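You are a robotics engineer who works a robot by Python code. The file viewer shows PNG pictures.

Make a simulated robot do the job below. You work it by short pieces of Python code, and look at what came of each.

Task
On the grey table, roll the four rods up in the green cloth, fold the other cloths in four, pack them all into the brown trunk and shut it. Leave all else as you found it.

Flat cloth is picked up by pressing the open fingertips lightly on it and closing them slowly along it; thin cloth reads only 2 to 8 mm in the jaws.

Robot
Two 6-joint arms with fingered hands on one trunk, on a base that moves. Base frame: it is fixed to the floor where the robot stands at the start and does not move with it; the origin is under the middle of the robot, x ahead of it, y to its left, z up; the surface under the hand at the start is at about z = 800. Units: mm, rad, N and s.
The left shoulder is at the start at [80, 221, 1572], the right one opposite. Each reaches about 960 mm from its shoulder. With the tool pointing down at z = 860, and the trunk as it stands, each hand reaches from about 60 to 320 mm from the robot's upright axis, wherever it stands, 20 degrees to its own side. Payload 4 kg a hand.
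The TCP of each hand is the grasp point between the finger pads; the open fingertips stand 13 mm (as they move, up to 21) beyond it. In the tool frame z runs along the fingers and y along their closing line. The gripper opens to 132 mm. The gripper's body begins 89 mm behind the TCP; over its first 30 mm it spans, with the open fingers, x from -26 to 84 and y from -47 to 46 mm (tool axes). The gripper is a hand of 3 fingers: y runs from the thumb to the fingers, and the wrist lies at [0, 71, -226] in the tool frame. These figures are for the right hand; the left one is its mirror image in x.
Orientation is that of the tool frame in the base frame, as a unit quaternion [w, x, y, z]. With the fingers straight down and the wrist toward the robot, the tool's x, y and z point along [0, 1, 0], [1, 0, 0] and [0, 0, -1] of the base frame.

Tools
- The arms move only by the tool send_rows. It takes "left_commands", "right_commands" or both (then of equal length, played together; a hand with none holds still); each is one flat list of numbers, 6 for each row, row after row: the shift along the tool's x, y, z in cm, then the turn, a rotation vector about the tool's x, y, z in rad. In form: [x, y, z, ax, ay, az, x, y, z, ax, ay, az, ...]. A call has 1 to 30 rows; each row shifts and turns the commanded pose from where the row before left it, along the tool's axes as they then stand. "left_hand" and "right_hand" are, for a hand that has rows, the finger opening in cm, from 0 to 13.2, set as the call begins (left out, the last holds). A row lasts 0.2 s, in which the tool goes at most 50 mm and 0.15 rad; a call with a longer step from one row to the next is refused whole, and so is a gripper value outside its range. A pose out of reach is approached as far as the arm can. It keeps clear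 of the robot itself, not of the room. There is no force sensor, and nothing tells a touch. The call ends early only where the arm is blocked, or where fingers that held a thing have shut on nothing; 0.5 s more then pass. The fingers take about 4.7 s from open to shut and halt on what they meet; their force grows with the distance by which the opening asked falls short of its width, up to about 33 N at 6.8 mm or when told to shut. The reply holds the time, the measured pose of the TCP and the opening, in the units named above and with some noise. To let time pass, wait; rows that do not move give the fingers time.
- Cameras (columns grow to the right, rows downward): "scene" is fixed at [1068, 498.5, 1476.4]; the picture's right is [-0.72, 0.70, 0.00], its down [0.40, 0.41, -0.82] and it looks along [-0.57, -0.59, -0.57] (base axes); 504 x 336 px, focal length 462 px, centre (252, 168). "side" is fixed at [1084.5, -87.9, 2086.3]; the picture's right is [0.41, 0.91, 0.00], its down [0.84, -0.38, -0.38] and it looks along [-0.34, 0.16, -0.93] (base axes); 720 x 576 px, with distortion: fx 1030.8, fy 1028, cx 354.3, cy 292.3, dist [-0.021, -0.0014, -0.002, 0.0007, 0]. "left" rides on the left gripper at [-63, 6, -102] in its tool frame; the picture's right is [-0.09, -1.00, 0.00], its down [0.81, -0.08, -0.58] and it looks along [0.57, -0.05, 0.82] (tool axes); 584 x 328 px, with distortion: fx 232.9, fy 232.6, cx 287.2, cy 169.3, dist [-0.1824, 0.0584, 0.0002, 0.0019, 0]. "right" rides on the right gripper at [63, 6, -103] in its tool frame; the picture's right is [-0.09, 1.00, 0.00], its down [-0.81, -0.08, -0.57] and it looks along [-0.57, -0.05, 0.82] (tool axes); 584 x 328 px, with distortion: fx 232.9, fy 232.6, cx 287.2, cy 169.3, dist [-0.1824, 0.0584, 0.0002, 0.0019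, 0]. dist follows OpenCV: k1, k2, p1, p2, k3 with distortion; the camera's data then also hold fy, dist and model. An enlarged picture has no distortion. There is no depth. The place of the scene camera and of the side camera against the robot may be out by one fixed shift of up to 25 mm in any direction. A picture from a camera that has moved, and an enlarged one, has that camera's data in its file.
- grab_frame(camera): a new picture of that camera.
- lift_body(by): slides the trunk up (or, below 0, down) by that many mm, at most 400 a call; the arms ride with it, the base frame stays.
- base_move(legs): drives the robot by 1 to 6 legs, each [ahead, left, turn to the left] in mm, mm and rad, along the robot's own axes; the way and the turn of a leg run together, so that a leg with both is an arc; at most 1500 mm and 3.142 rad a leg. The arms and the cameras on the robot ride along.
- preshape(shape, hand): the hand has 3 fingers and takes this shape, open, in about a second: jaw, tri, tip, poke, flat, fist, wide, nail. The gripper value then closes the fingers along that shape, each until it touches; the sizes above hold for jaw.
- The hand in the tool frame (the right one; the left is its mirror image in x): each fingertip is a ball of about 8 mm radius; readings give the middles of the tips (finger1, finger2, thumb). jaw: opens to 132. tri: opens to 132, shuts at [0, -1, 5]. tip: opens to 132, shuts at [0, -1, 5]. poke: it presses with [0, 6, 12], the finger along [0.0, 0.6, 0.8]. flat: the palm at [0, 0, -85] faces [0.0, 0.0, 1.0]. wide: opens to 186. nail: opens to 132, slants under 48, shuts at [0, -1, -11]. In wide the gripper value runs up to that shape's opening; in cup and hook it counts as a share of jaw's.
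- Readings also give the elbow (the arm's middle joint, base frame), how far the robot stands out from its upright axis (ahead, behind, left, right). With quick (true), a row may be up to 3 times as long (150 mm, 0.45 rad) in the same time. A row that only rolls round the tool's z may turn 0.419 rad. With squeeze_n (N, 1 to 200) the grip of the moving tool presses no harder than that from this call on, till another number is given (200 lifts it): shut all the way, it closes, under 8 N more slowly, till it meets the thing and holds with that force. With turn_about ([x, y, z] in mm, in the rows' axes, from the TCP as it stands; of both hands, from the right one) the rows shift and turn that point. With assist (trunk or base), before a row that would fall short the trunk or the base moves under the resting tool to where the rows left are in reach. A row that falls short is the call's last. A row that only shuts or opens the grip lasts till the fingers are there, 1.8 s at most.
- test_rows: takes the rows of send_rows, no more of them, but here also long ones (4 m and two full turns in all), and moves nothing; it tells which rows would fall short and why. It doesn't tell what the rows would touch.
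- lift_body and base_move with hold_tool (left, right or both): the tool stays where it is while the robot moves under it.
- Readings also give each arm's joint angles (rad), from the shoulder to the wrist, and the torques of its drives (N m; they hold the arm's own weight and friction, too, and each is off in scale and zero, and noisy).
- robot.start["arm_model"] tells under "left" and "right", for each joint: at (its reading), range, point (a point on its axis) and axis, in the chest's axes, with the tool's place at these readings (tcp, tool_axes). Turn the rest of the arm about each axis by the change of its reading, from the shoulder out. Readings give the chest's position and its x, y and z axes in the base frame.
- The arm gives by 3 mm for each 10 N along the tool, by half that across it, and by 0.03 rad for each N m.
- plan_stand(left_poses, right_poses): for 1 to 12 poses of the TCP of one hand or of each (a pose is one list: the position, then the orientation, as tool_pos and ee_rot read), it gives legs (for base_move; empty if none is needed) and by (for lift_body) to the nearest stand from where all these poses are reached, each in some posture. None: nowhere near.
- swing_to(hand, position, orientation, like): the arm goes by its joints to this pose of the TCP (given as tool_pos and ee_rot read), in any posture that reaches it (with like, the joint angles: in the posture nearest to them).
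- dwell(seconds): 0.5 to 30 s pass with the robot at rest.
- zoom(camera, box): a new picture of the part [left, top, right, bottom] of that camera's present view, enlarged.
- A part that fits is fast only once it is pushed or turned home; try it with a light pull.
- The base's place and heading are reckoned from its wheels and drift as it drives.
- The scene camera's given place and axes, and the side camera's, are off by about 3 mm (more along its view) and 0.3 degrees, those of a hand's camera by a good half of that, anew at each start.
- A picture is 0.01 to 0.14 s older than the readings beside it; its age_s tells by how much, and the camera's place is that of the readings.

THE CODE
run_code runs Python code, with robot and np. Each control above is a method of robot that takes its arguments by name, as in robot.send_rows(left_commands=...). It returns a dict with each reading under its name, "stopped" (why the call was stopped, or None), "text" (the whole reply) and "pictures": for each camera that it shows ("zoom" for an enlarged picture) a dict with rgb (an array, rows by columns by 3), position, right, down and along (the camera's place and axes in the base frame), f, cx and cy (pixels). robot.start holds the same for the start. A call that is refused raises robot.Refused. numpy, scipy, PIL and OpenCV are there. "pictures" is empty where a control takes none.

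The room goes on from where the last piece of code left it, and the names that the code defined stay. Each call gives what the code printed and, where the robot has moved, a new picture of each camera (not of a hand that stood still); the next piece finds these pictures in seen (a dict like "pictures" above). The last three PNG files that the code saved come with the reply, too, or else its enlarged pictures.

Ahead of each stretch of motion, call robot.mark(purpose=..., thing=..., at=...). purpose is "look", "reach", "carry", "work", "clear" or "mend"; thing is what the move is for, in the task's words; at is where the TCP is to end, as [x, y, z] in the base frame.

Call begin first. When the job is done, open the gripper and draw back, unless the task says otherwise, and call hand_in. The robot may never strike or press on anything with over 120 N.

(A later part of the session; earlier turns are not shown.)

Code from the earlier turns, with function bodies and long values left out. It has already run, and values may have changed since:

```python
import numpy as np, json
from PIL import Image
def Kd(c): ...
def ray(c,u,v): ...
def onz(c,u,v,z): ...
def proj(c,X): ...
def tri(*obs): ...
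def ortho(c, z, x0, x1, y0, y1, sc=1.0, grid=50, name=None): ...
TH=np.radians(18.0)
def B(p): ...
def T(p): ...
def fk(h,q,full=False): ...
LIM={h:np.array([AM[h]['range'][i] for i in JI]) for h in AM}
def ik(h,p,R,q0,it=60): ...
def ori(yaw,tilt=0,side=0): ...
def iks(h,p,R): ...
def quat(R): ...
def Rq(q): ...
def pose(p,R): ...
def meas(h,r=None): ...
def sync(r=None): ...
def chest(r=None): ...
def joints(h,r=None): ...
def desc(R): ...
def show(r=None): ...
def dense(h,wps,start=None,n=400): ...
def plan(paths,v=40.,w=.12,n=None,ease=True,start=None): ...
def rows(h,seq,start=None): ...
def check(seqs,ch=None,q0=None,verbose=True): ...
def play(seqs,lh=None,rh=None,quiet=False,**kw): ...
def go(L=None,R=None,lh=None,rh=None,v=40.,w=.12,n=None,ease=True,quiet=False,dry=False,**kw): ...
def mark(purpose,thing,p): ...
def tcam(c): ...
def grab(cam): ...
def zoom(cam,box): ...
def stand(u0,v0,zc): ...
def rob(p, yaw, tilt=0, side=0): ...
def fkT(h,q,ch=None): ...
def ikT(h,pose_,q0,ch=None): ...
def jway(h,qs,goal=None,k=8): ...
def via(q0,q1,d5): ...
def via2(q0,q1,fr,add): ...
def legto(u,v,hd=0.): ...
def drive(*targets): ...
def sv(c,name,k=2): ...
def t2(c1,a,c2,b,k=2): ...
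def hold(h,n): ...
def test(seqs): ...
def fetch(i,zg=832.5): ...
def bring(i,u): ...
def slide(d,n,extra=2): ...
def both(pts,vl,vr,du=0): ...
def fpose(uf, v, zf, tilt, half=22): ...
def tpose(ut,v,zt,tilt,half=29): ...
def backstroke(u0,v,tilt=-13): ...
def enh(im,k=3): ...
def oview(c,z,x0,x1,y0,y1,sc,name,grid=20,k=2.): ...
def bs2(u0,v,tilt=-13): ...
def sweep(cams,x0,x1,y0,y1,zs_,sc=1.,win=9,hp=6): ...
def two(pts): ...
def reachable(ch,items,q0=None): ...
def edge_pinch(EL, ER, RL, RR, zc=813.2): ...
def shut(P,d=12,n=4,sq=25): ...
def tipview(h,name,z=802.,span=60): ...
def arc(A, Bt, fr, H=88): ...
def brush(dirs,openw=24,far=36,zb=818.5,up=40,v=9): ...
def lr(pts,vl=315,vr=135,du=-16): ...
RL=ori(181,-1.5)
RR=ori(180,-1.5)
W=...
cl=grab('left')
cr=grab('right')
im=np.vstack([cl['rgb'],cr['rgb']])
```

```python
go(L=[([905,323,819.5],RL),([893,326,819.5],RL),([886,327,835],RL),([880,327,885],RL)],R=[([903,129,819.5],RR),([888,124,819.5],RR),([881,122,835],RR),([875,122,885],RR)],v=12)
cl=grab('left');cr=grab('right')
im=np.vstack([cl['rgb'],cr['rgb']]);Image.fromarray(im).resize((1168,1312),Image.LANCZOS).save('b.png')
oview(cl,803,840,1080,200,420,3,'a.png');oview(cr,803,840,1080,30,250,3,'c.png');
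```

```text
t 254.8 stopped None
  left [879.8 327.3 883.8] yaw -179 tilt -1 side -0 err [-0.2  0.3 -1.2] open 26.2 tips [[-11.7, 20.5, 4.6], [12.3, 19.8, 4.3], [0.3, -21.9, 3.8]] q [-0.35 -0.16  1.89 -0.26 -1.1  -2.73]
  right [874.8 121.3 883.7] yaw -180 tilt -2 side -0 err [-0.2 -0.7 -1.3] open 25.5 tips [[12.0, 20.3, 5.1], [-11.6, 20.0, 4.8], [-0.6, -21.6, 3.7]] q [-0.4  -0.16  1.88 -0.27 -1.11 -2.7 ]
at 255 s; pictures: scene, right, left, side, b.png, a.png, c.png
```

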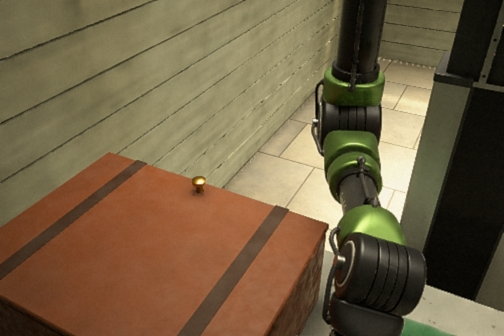

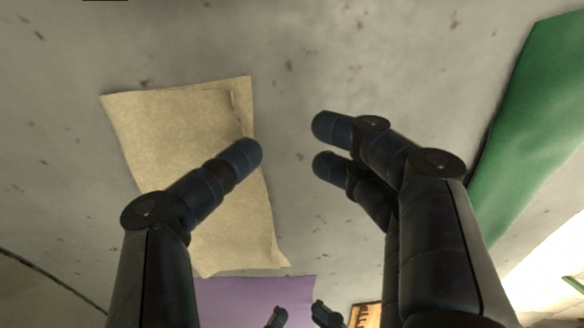

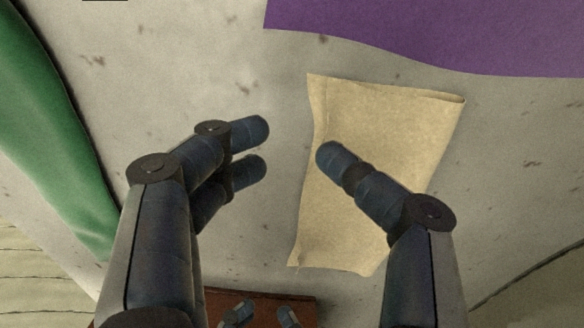

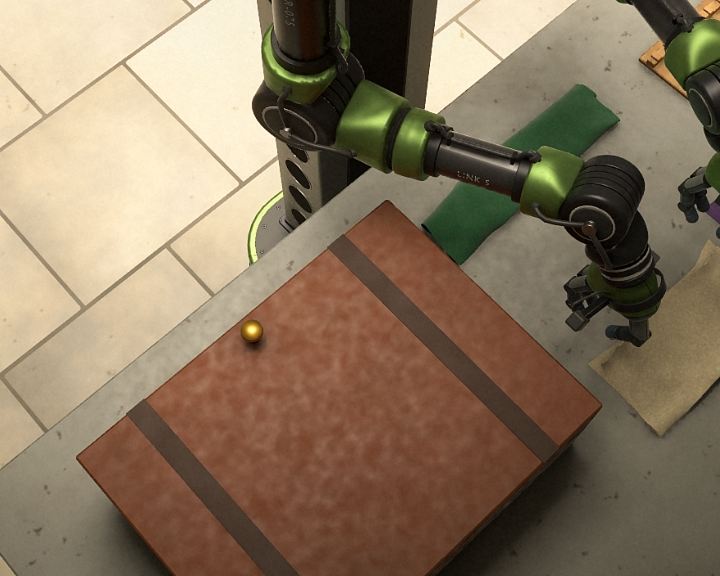

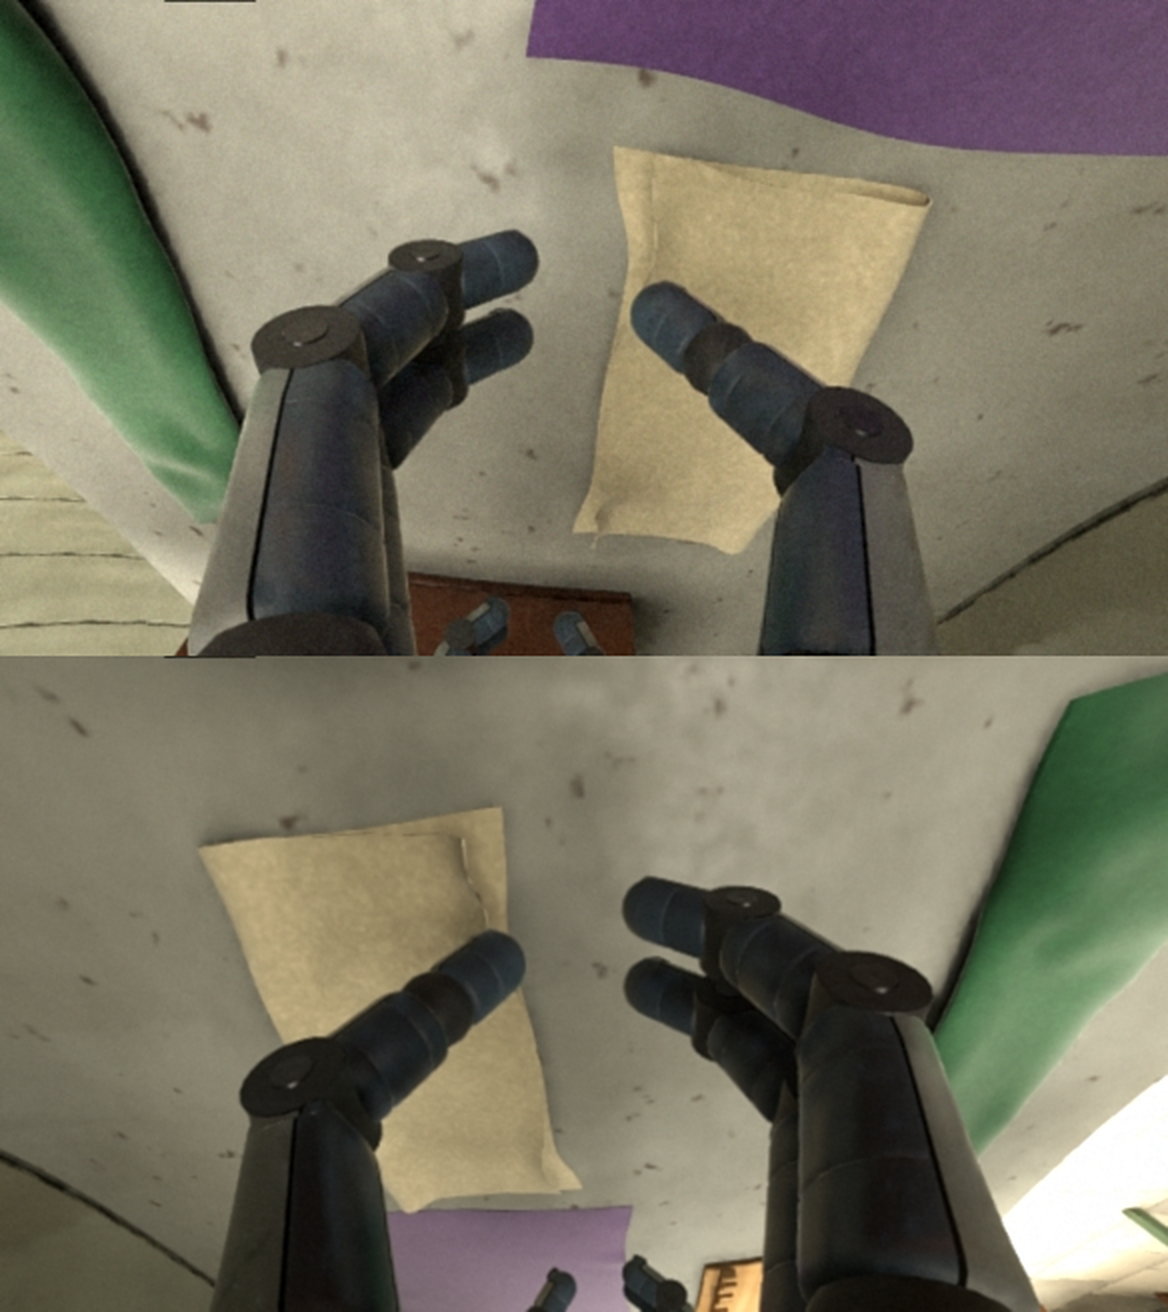

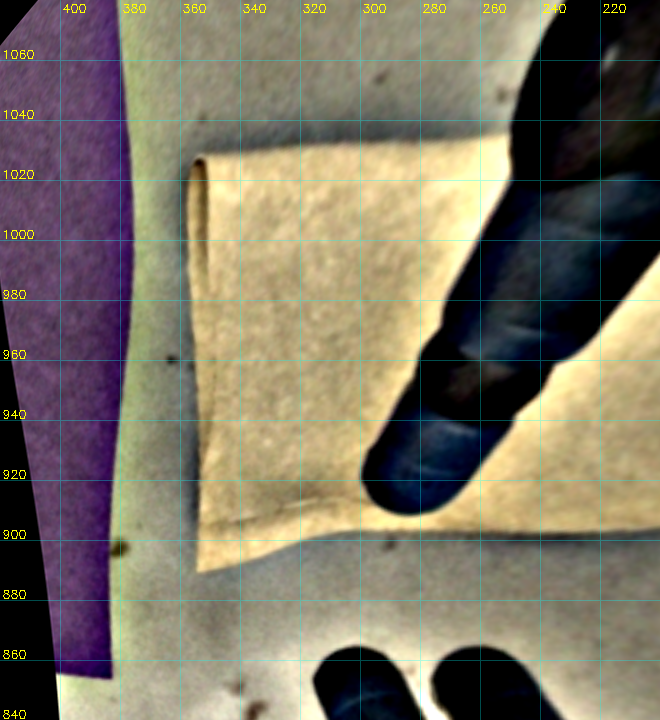

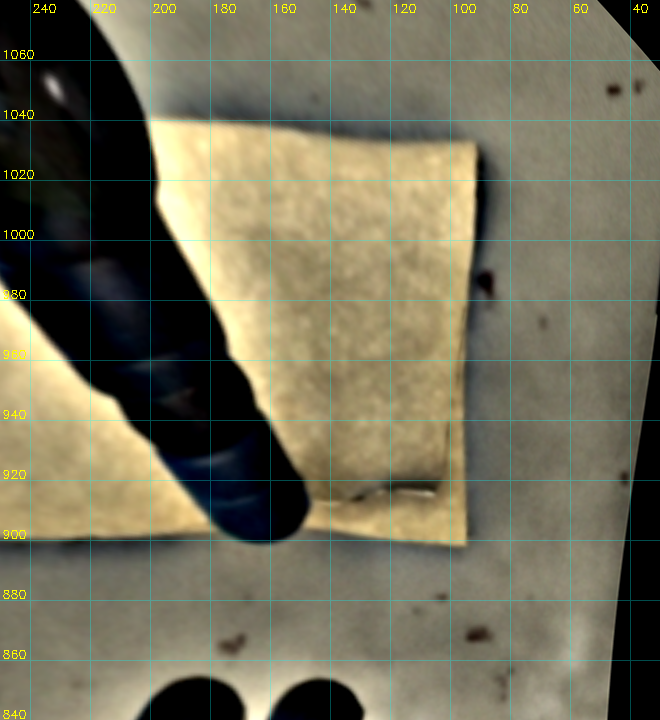

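```python
print(chest()[0])
ch=stand(430,490,1471.6)
reachable(ch,[('right',[968,120,816],ori(90)),('right',[968,120,880],ori(90)),('right',[968,230,875],ori(90)),('right',[968,335,820],ori(90)),('right',[968,370,870],ori(90)),
 ('right',[1097,418,816],ori(180,-1.5)),('right',[880,418,820],ori(180,-1.5)),('left',[1097,608,816],ori(180,-1.5)),('left',[880,608,820],ori(180,-1.5))])
print(LIM['right'])
W=dict(L=[([1085,333,890],ori(180,-1.5))],R=[([968,118,880],ori(90))])
go(**W,dry=True)
```

```text
[ 433.37768917  215.73789312 1472.2       ]
right [968, 120, 816] yaw 90 tilt 0 side 0 err 0.0 [ 0.17  0.25  1.2  -0.7  -1.37 -1.63]
right [968, 120, 880] yaw 90 tilt 0 side 0 err 0.0 [ 0.17  0.23  1.42 -0.69 -1.53 -1.75]
right [968, 230, 875] yaw 90 tilt 0 side 0 err 0.0 [-0.07  0.21  1.43 -0.7  -1.67 -1.56]
right [968, 335, 820] yaw 90 tilt 0 side 0 err 0.0 [-0.29  0.29  1.16 -0.67 -1.66 -1.27]
right [968, 370, 870] yaw 90 tilt 0 side 0 err 0.0 [-0.36  0.3   1.29 -0.67 -1.82 -1.31]
right [1097, 418, 816] yaw 180 tilt -2 side 0 err 0.0 [-0.28  0.53  0.77 -0.28 -0.67 -2.7 ]
right [880, 418, 820] yaw 180 tilt -2 side 0 err 0.0 [-0.45 -0.1   1.64 -0.34 -0.95 -2.57]
left [1097, 608, 816] yaw 180 tilt -2 side 0 err 0.0 [-0.19  0.49  0.85 -0.19 -0.68 -2.84]
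left [880, 608, 820] yaw 180 tilt -2 side 0 err 0.0 [-0.32 -0.15  1.69 -0.25 -0.91 -2.73]
[[-1.8675   1.8675 ]
 [-1.15192  2.16421]
 [ 0.03491  2.56563]
 [-2.86234  2.86234]
 [-2.00713  2.00713]
 [-3.00197  3.00197]]
left 16 rows; ik err 0.0 margins [1.52 1.02 0.7  2.62 0.9  0.11] max dq 0.06 end [-0.2   0.4   1.21 -0.15 -0.95 -2.9 ]
right 16 rows; ik err 0.0 margins [1.43 1.01 0.7  2.17 0.15 0.35] max dq 0.12 end [-0.4   0.32  1.29 -0.66 -1.86 -1.28]
(**given)
at 255 s; pictures: none, as the robot has not moved
```

```python
mark('reach','beige cloth',[968,120,816])
go(**W,quiet=True)
drive_r=robot.base_move(legs=[legto(430,490)],hold_tool='right');sync(drive_r);show(drive_r);print(drive_r['text'][:300])
x,y,hd=drive_r['robot x, y, heading'];print('base',T([x,y,0]).round(1),np.degrees(hd-TH).round(2))
cl=grab('left');cr=grab('right')
im=np.vstack([cl['rgb'],cr['rgb']]);Image.fromarray(im).resize((1168,1312),Image.LANCZOS).save('b.png')
oview(cl,802,820,1160,340,720,2,'a.png');oview(cr,803,860,1080,30,380,3,'c.png');
```

```text
t 264.6 stopped None
  left [1079.1  607.7  888.9] yaw 180 tilt -2 side 0 err [0. 0. 0.] open 26.2 tips [[-11.7, 20.5, 4.6], [12.3, 19.8, 4.3], [0.3, -21.9, 3.8]] q [-0.2   0.38  1.25 -0.15 -0.97 -2.9 ]
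  right [965.7 118.5 878.8] yaw 90 tilt -0 side 0 err [0. 0. 0.] open 25.5 tips [[12.0, 20.3, 5.1], [-11.6, 20.0, 4.8], [-0.6, -21.6, 3.7]] q [ 0.18  0.22  1.44 -0.69 -1.52 -1.76]
time_s: 264.6
left_tool_pos: [838.5, 911.4, 888.9]
left_ee_rot: [0.012, 0.809, -0.588, -0.009]
left_opening: 26.2
left_shape: jaw
left_fingertips: [[-11.7, 20.5, 4.6], [12.3, 19.8, 4.3], [0.3, -21.9, 3.8]]
left_joint angles: [-0.204, 0.377, 0.0, 1.246, -0.15, -0.969, -2.897]
left_joint torques: [1.2
base [428.2 488.8   0. ] 0.16
at 265 s; pictures: scene, right, left, side, b.png, a.png, c.png
```

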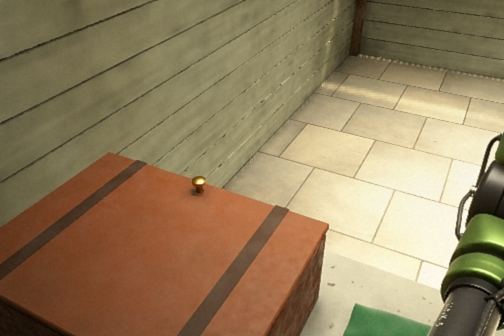

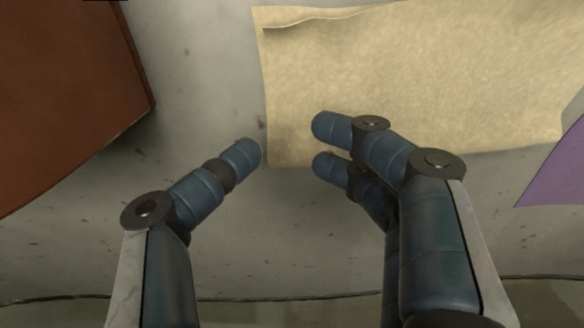

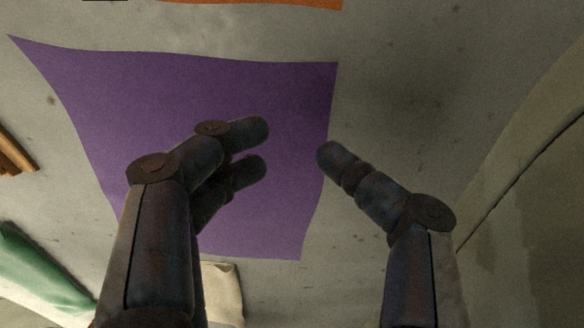

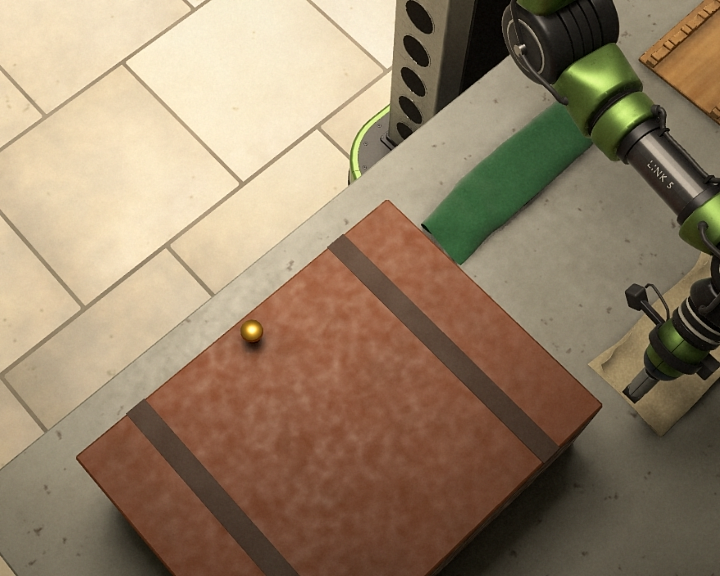

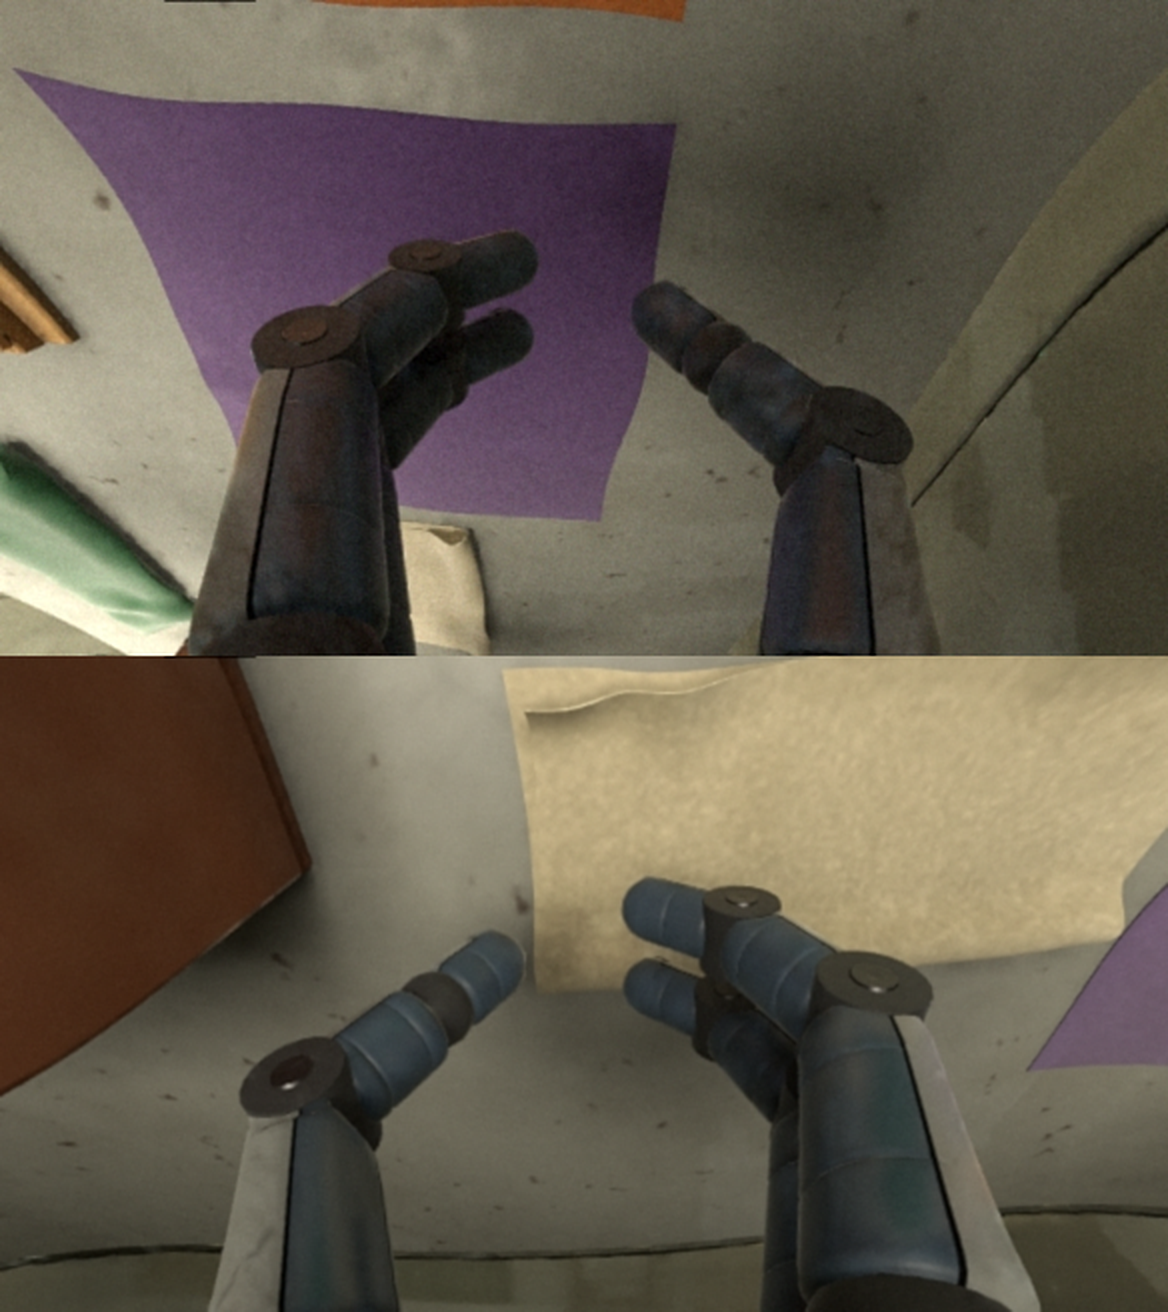

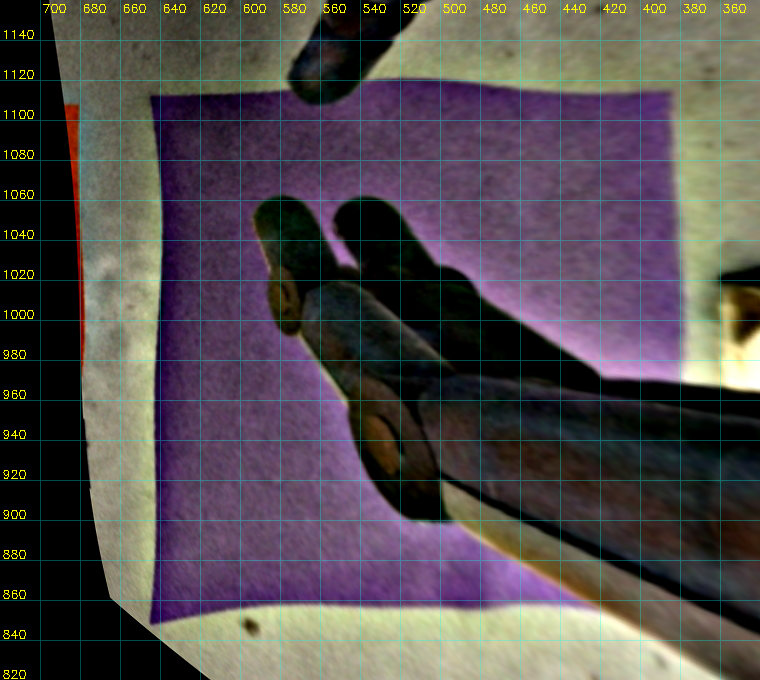

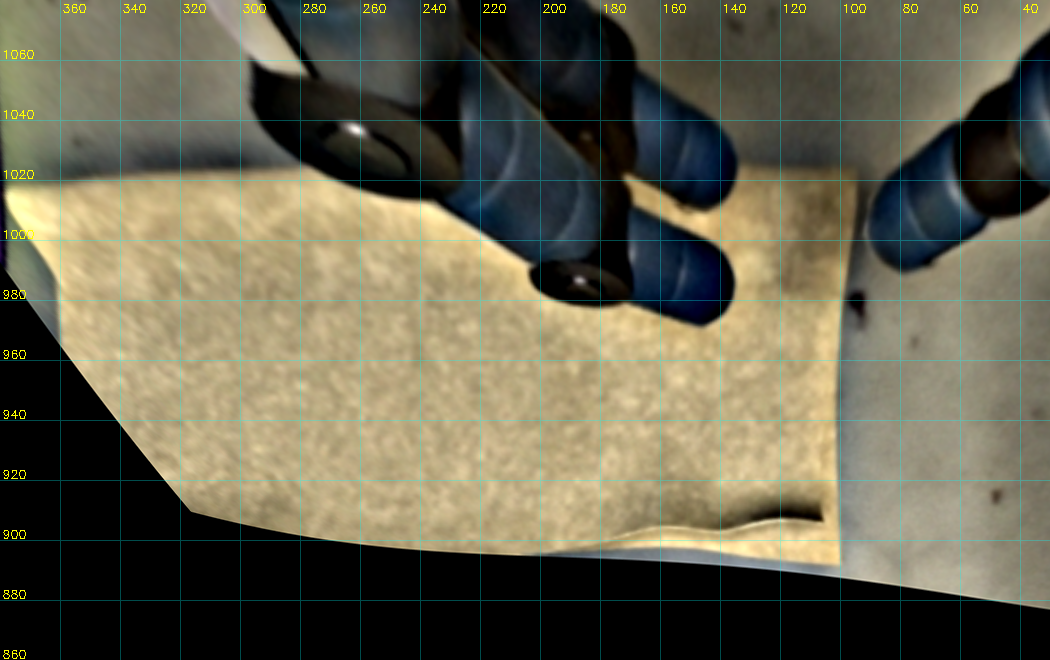

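```python
R90=ori(90,0,1.5)
print(R90.round(3), ori(180,-1.5).round(3))
P=edge_pinch(None,(959,104),None,R90,zc=814.8)
shut(P)
mark('work','beige cloth',[959,335,821])
go(R=[([959,150,838],R90)],v=9)
cl=grab('left');cr=grab('right')
im=np.vstack([cl['rgb'],cr['rgb']]);Image.fromarray(im).resize((1168,1312),Image.LANCZOS).save('b.png')
cs=grab('side');z=zoom('side',[560,260,720,450]);sv(z,'a.png',1.3)
```

```text
[[-1.     0.     0.   ]
 [ 0.     1.     0.026]
 [ 0.     0.026 -1.   ]] [[-0.    -1.    -0.026]
 [-1.     0.     0.   ]
 [ 0.     0.026 -1.   ]]
t 267.3 stopped None
  left [1078.9  608.1  889. ] yaw 180 tilt -2 side 0 err [-0.2  0.4  0.1] open 26.2 tips [[-11.7, 20.5, 4.6], [12.3, 19.8, 4.3], [0.3, -21.9, 3.8]] q [-0.2   0.38  1.25 -0.15 -0.97 -2.9 ]
  right [959.  125.  815.5] yaw 90 tilt 0 side 1 err [-0.2 -0.1  0.7] open 25.5 tips [[12.0, 20.3, 5.1], [-11.6, 20.0, 4.8], [-0.2, -21.4, 3.7]] q [ 0.18  0.22  1.25 -0.68 -1.38 -1.64]
t 269.0 stopped None
  left [1078.9  608.6  888.9] yaw 180 tilt -2 side 0 err [-0.2  0.9  0. ] open 26.2 tips [[-11.7, 20.5, 4.6], [12.3, 19.8, 4.3], [0.3, -21.9, 3.8]] q [-0.2   0.38  1.24 -0.15 -0.97 -2.9 ]
  right [959.3 138.  816.8] yaw 90 tilt 0 side 1 err [0.2 1.  2. ] open 0.0 tips [[12.0, 7.0, 7.0], [-12.1, 3.3, 6.2], [-0.4, -11.7, 4.7]] q [ 0.15  0.22  1.26 -0.68 -1.4  -1.62]
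t 270.8 stopped None
  left [1079.1  608.1  888.9] yaw 180 tilt -2 side 0 err [0.  0.4 0. ] open 26.2 tips [[-11.7, 20.5, 4.6], [12.3, 19.8, 4.3], [0.3, -21.9, 3.8]] q [-0.2   0.38  1.25 -0.15 -0.97 -2.9 ]
  right [958.6 150.  837.8] yaw 90 tilt 0 side 1 err [-0.4  0.  -0.2] open 0.0 tips [[12.5, 4.5, 6.3], [-12.4, 2.6, 5.7], [0.1, -8.8, 3.6]] q [ 0.12  0.2   1.35 -0.68 -1.48 -1.65]
at 274 s; pictures: scene, right, side, b.png, a.png
```

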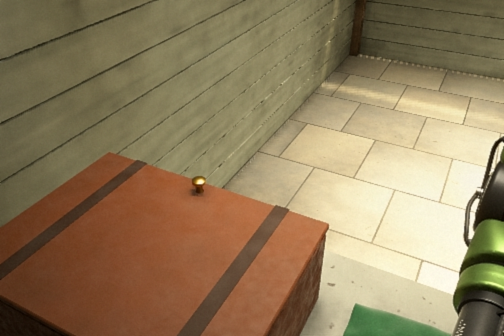

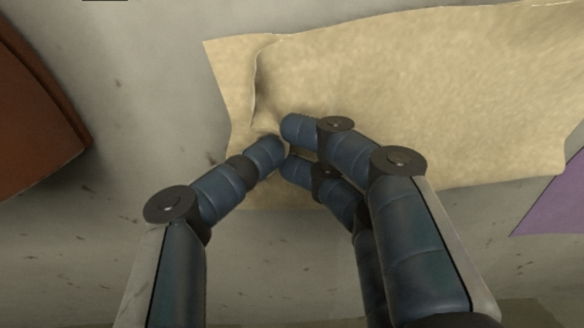

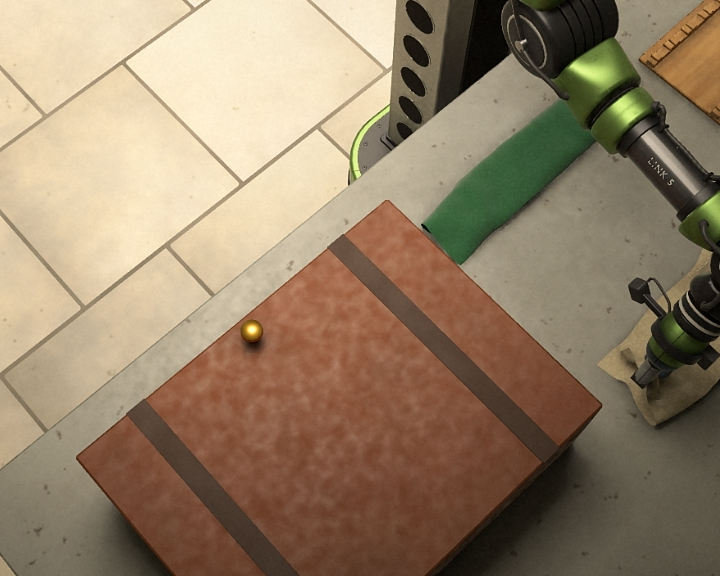

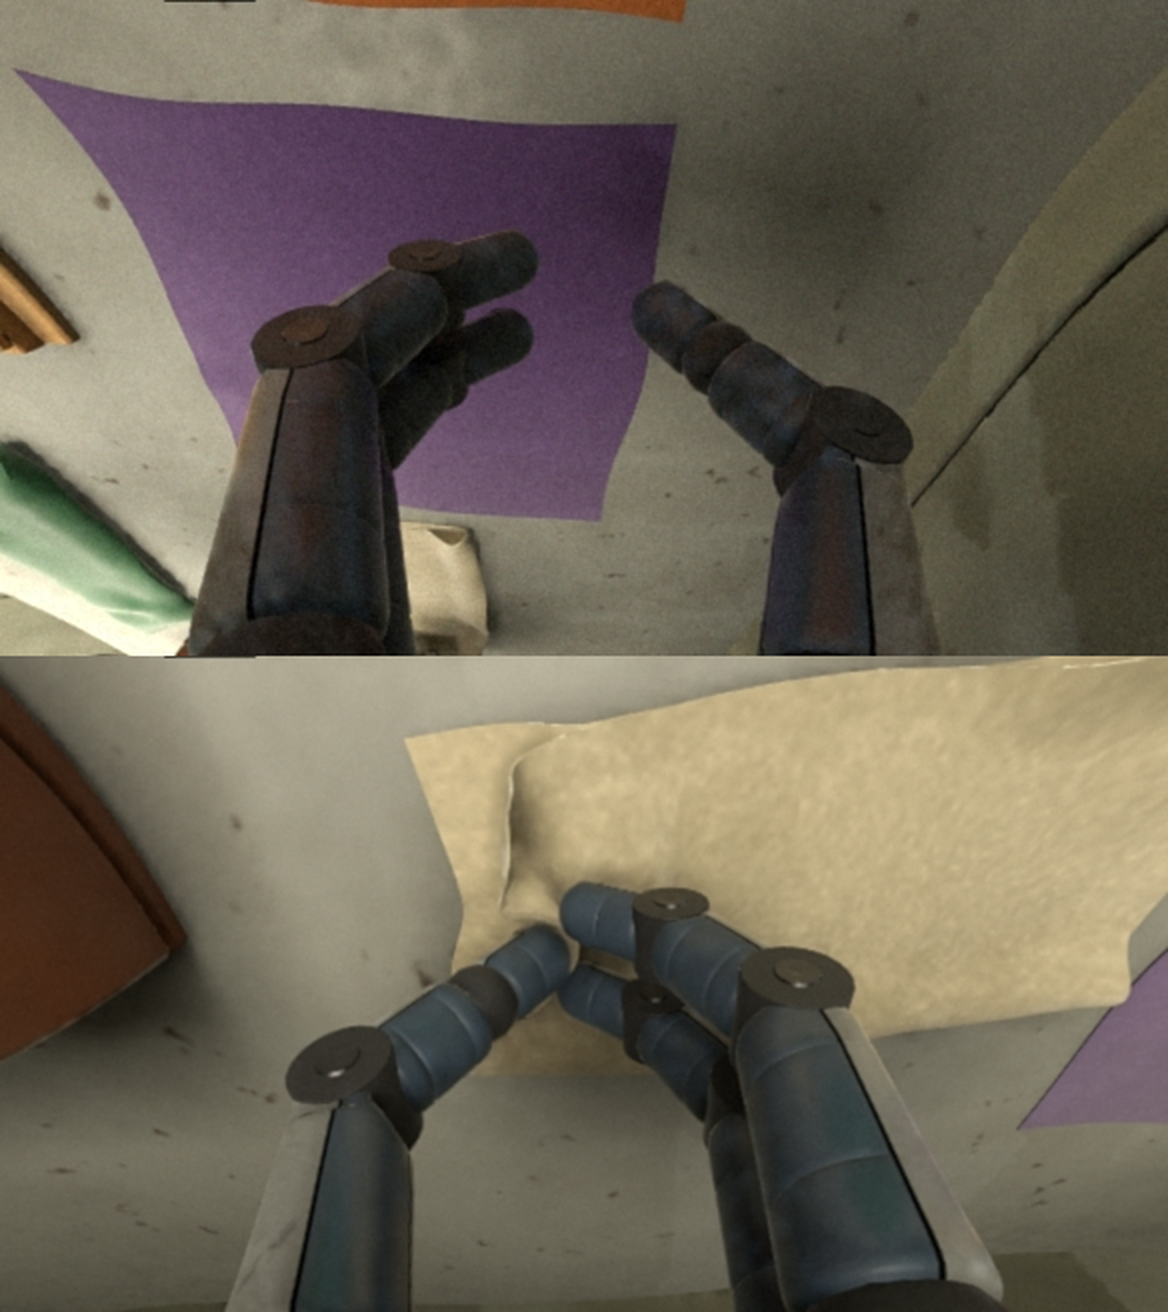

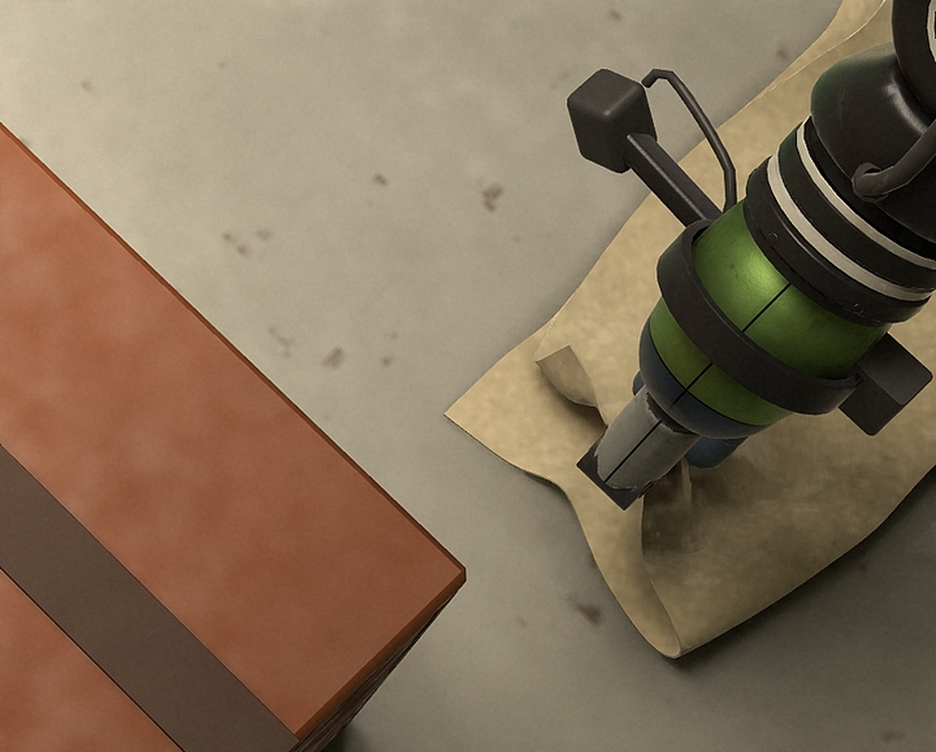

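```python
oview(cr,803,860,1080,50,380,3,'c.png');
z=zoom('right',[180,10,380,230]);sv(z,'a.png',2)
```

```text
at 278 s; pictures: c.png, a.png
```

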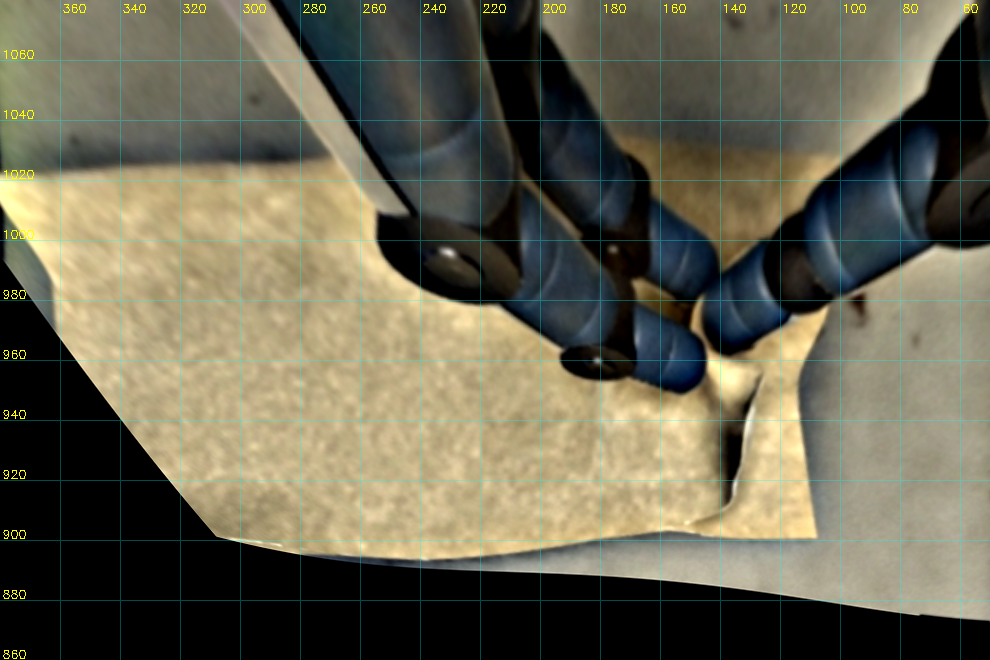

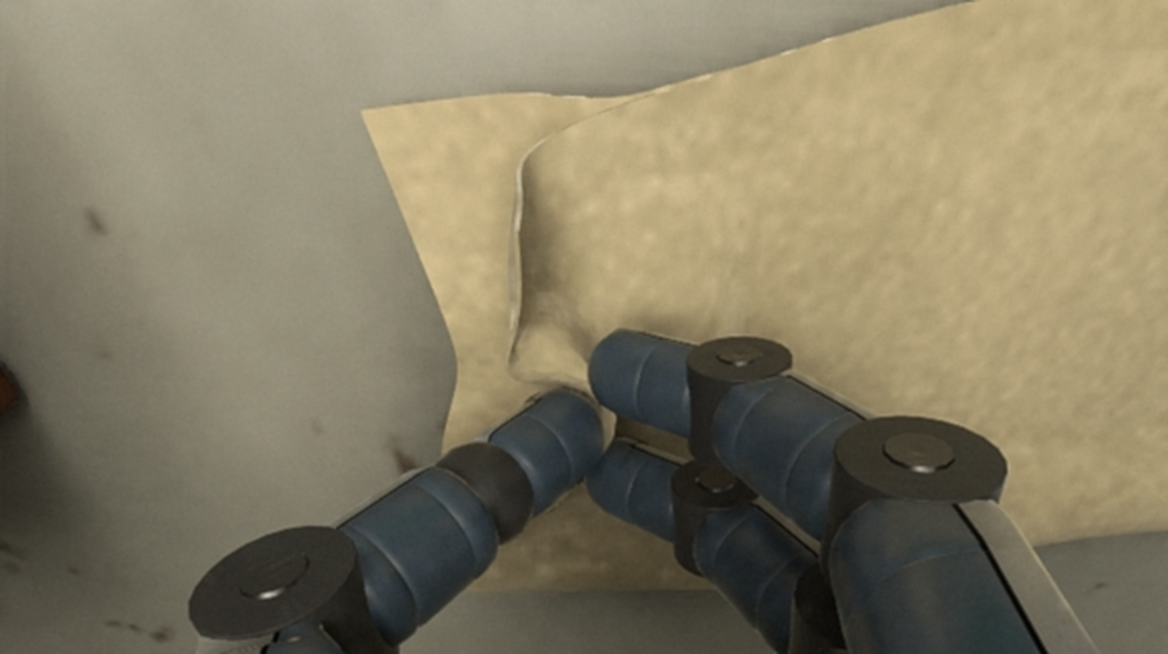

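```python
mark('mend','beige cloth',[959,125,817])
go(R=[([959,137,817],R90)],v=9,quiet=True)
play(slide({'right':[0,-12,0]},4,1),rh=26,quiet=True)
go(R=[([959,126,845],R90),([959,170,872],R90),([960,215,872],R90)],v=20)
cr=grab('right');oview(cr,803,860,1080,50,400,3,'c.png');
z=zoom('side',[560,220,720,450]);sv(z,'a.png',1.3)
```

```text
t 283.4 stopped None
  left [1079.1  608.2  888.9] yaw 180 tilt -2 side 0 err [-0.   0.5  0. ] open 26.2 tips [[-11.7, 20.5, 4.6], [12.3, 19.8, 4.3], [0.3, -21.9, 3.8]] q [-0.2   0.38  1.25 -0.15 -0.97 -2.9 ]
  right [960.1 214.9 872.4] yaw 90 tilt -0 side 1 err [ 0.1 -0.1  0.4] open 26.8 tips [[11.9, 20.6, 4.3], [-11.4, 20.8, 4.6], [0.3, -21.5, 4.4]] q [-0.02  0.19  1.47 -0.68 -1.65 -1.6 ]
at 283 s; pictures: scene, right, side, c.png, a.png
```

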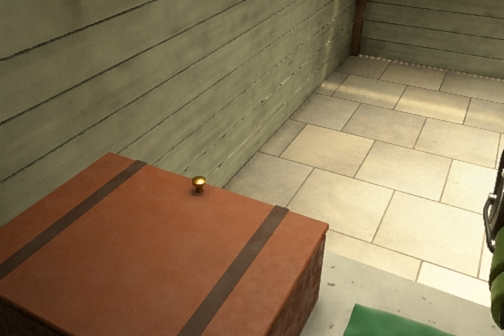

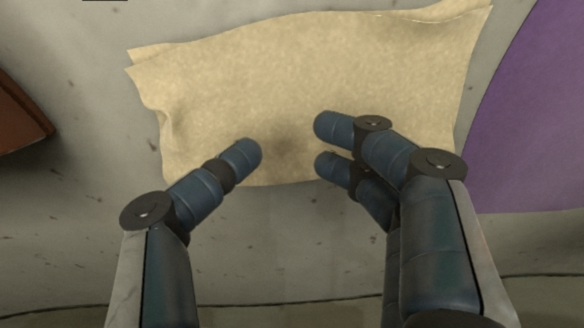

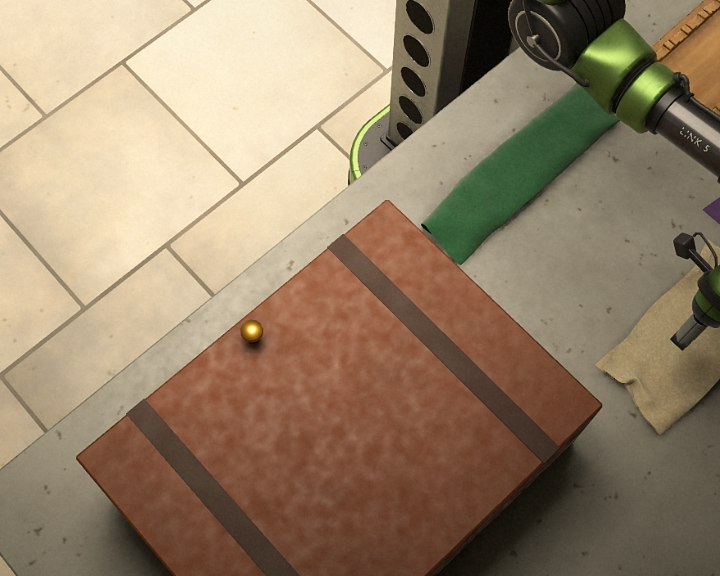

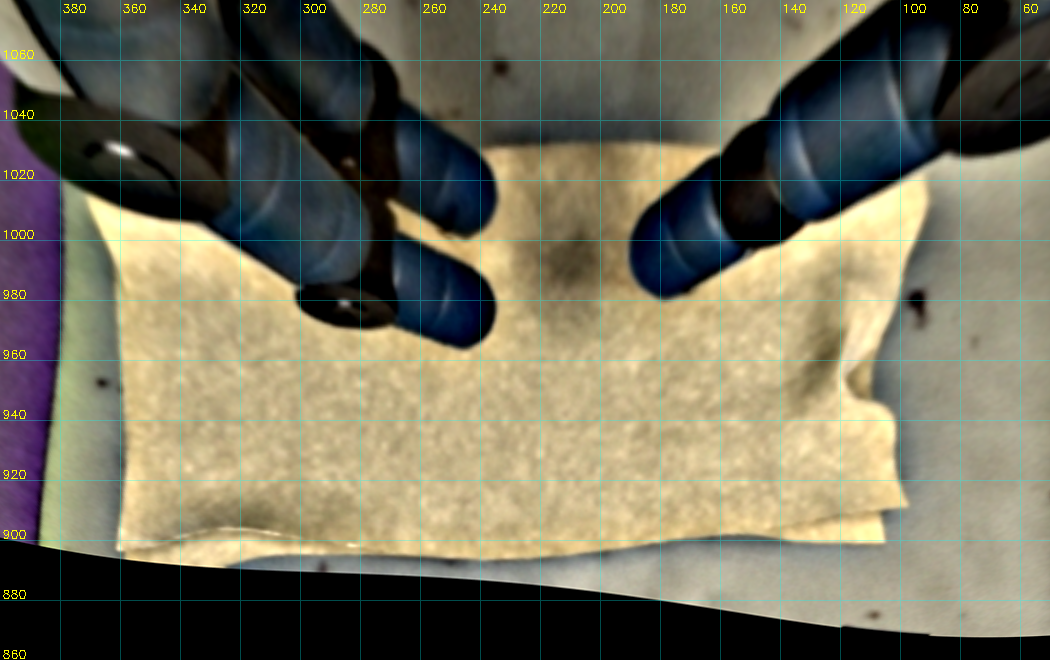

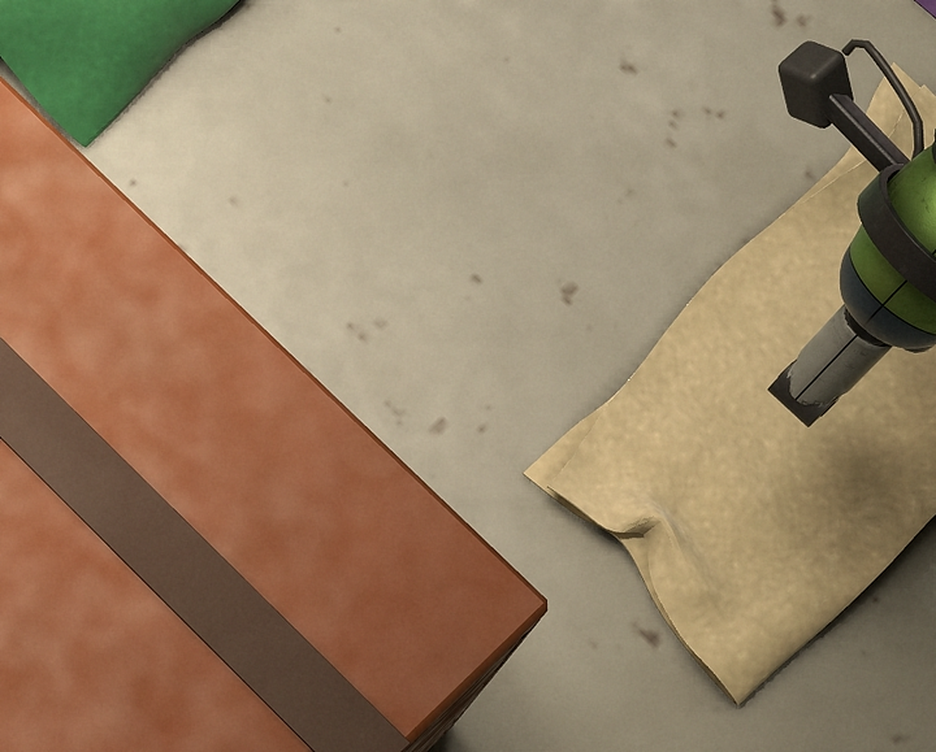

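```python
R90=ori(90,0,0.8)
mark('reach','beige cloth',[961,231,815])
go(R=[([961,231,838],R90)],rh=56,v=9,n=6,quiet=True)
play(plan({'right':[([961,231,814.6],R90)]},v=12))
play(hold('right',10),rh=0,squeeze_n=25)
mark('work','beige cloth',[961,175,830])
go(R=[([961,234,850],R90)],v=7)
cr=grab('right');sv(cr,'b.png',2)
z=zoom('side',[560,220,720,450]);sv(z,'a.png',1.3)
z=zoom('left',[150,220,310,328]);sv(z,'c.png',1.5)
```

```text
t 286.1 stopped None
  left [1079.1  608.2  889. ] yaw 180 tilt -2 side 0 err [-0.   0.5  0.1] open 26.2 tips [[-11.7, 20.5, 4.6], [12.3, 19.8, 4.3], [0.3, -21.9, 3.8]] q [-0.2   0.38  1.25 -0.15 -0.97 -2.9 ]
  right [961.1 231.  815.3] yaw 90 tilt 0 side 1 err [0.1 0.  0.7] open 55.5 tips [[13.5, 35.5, 5.3], [-12.4, 36.0, 4.6], [-0.5, -37.4, 3.8]] q [-0.06  0.21  1.27 -0.69 -1.53 -1.46]
t 290.9 stopped None
  left [1079.1  608.2  888.9] yaw 180 tilt -2 side 0 err [-0.   0.5  0. ] open 26.2 tips [[-11.7, 20.5, 4.6], [12.3, 19.8, 4.3], [0.3, -21.9, 3.8]] q [-0.2   0.38  1.25 -0.15 -0.97 -2.9 ]
  right [960.9 231.  815.4] yaw 90 tilt 0 side 1 err [-0.1 -0.   0.8] open 0.0 tips [[12.8, 3.0, 5.1], [-12.5, 2.2, 5.3], [-0.5, -9.1, 3.5]] q [-0.06  0.21  1.27 -0.69 -1.53 -1.45]
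t 293.0 stopped None
  left [1079.2  608.2  888.9] yaw 180 tilt -2 side 0 err [0.1 0.5 0. ] open 26.2 tips [[-11.7, 20.5, 4.6], [12.3, 19.8, 4.3], [0.3, -21.9, 3.8]] q [-0.2   0.38  1.25 -0.15 -0.97 -2.9 ]
  right [961.2 234.9 850.1] yaw 90 tilt 0 side 1 err [0.2 0.9 0.1] open 0.0 tips [[12.8, 3.0, 5.1], [-12.5, 2.2, 5.3], [-0.5, -9.1, 3.5]] q [-0.07  0.19  1.39 -0.69 -1.62 -1.52]
at 293 s; pictures: scene, right, side, b.png, a.png, c.png
```

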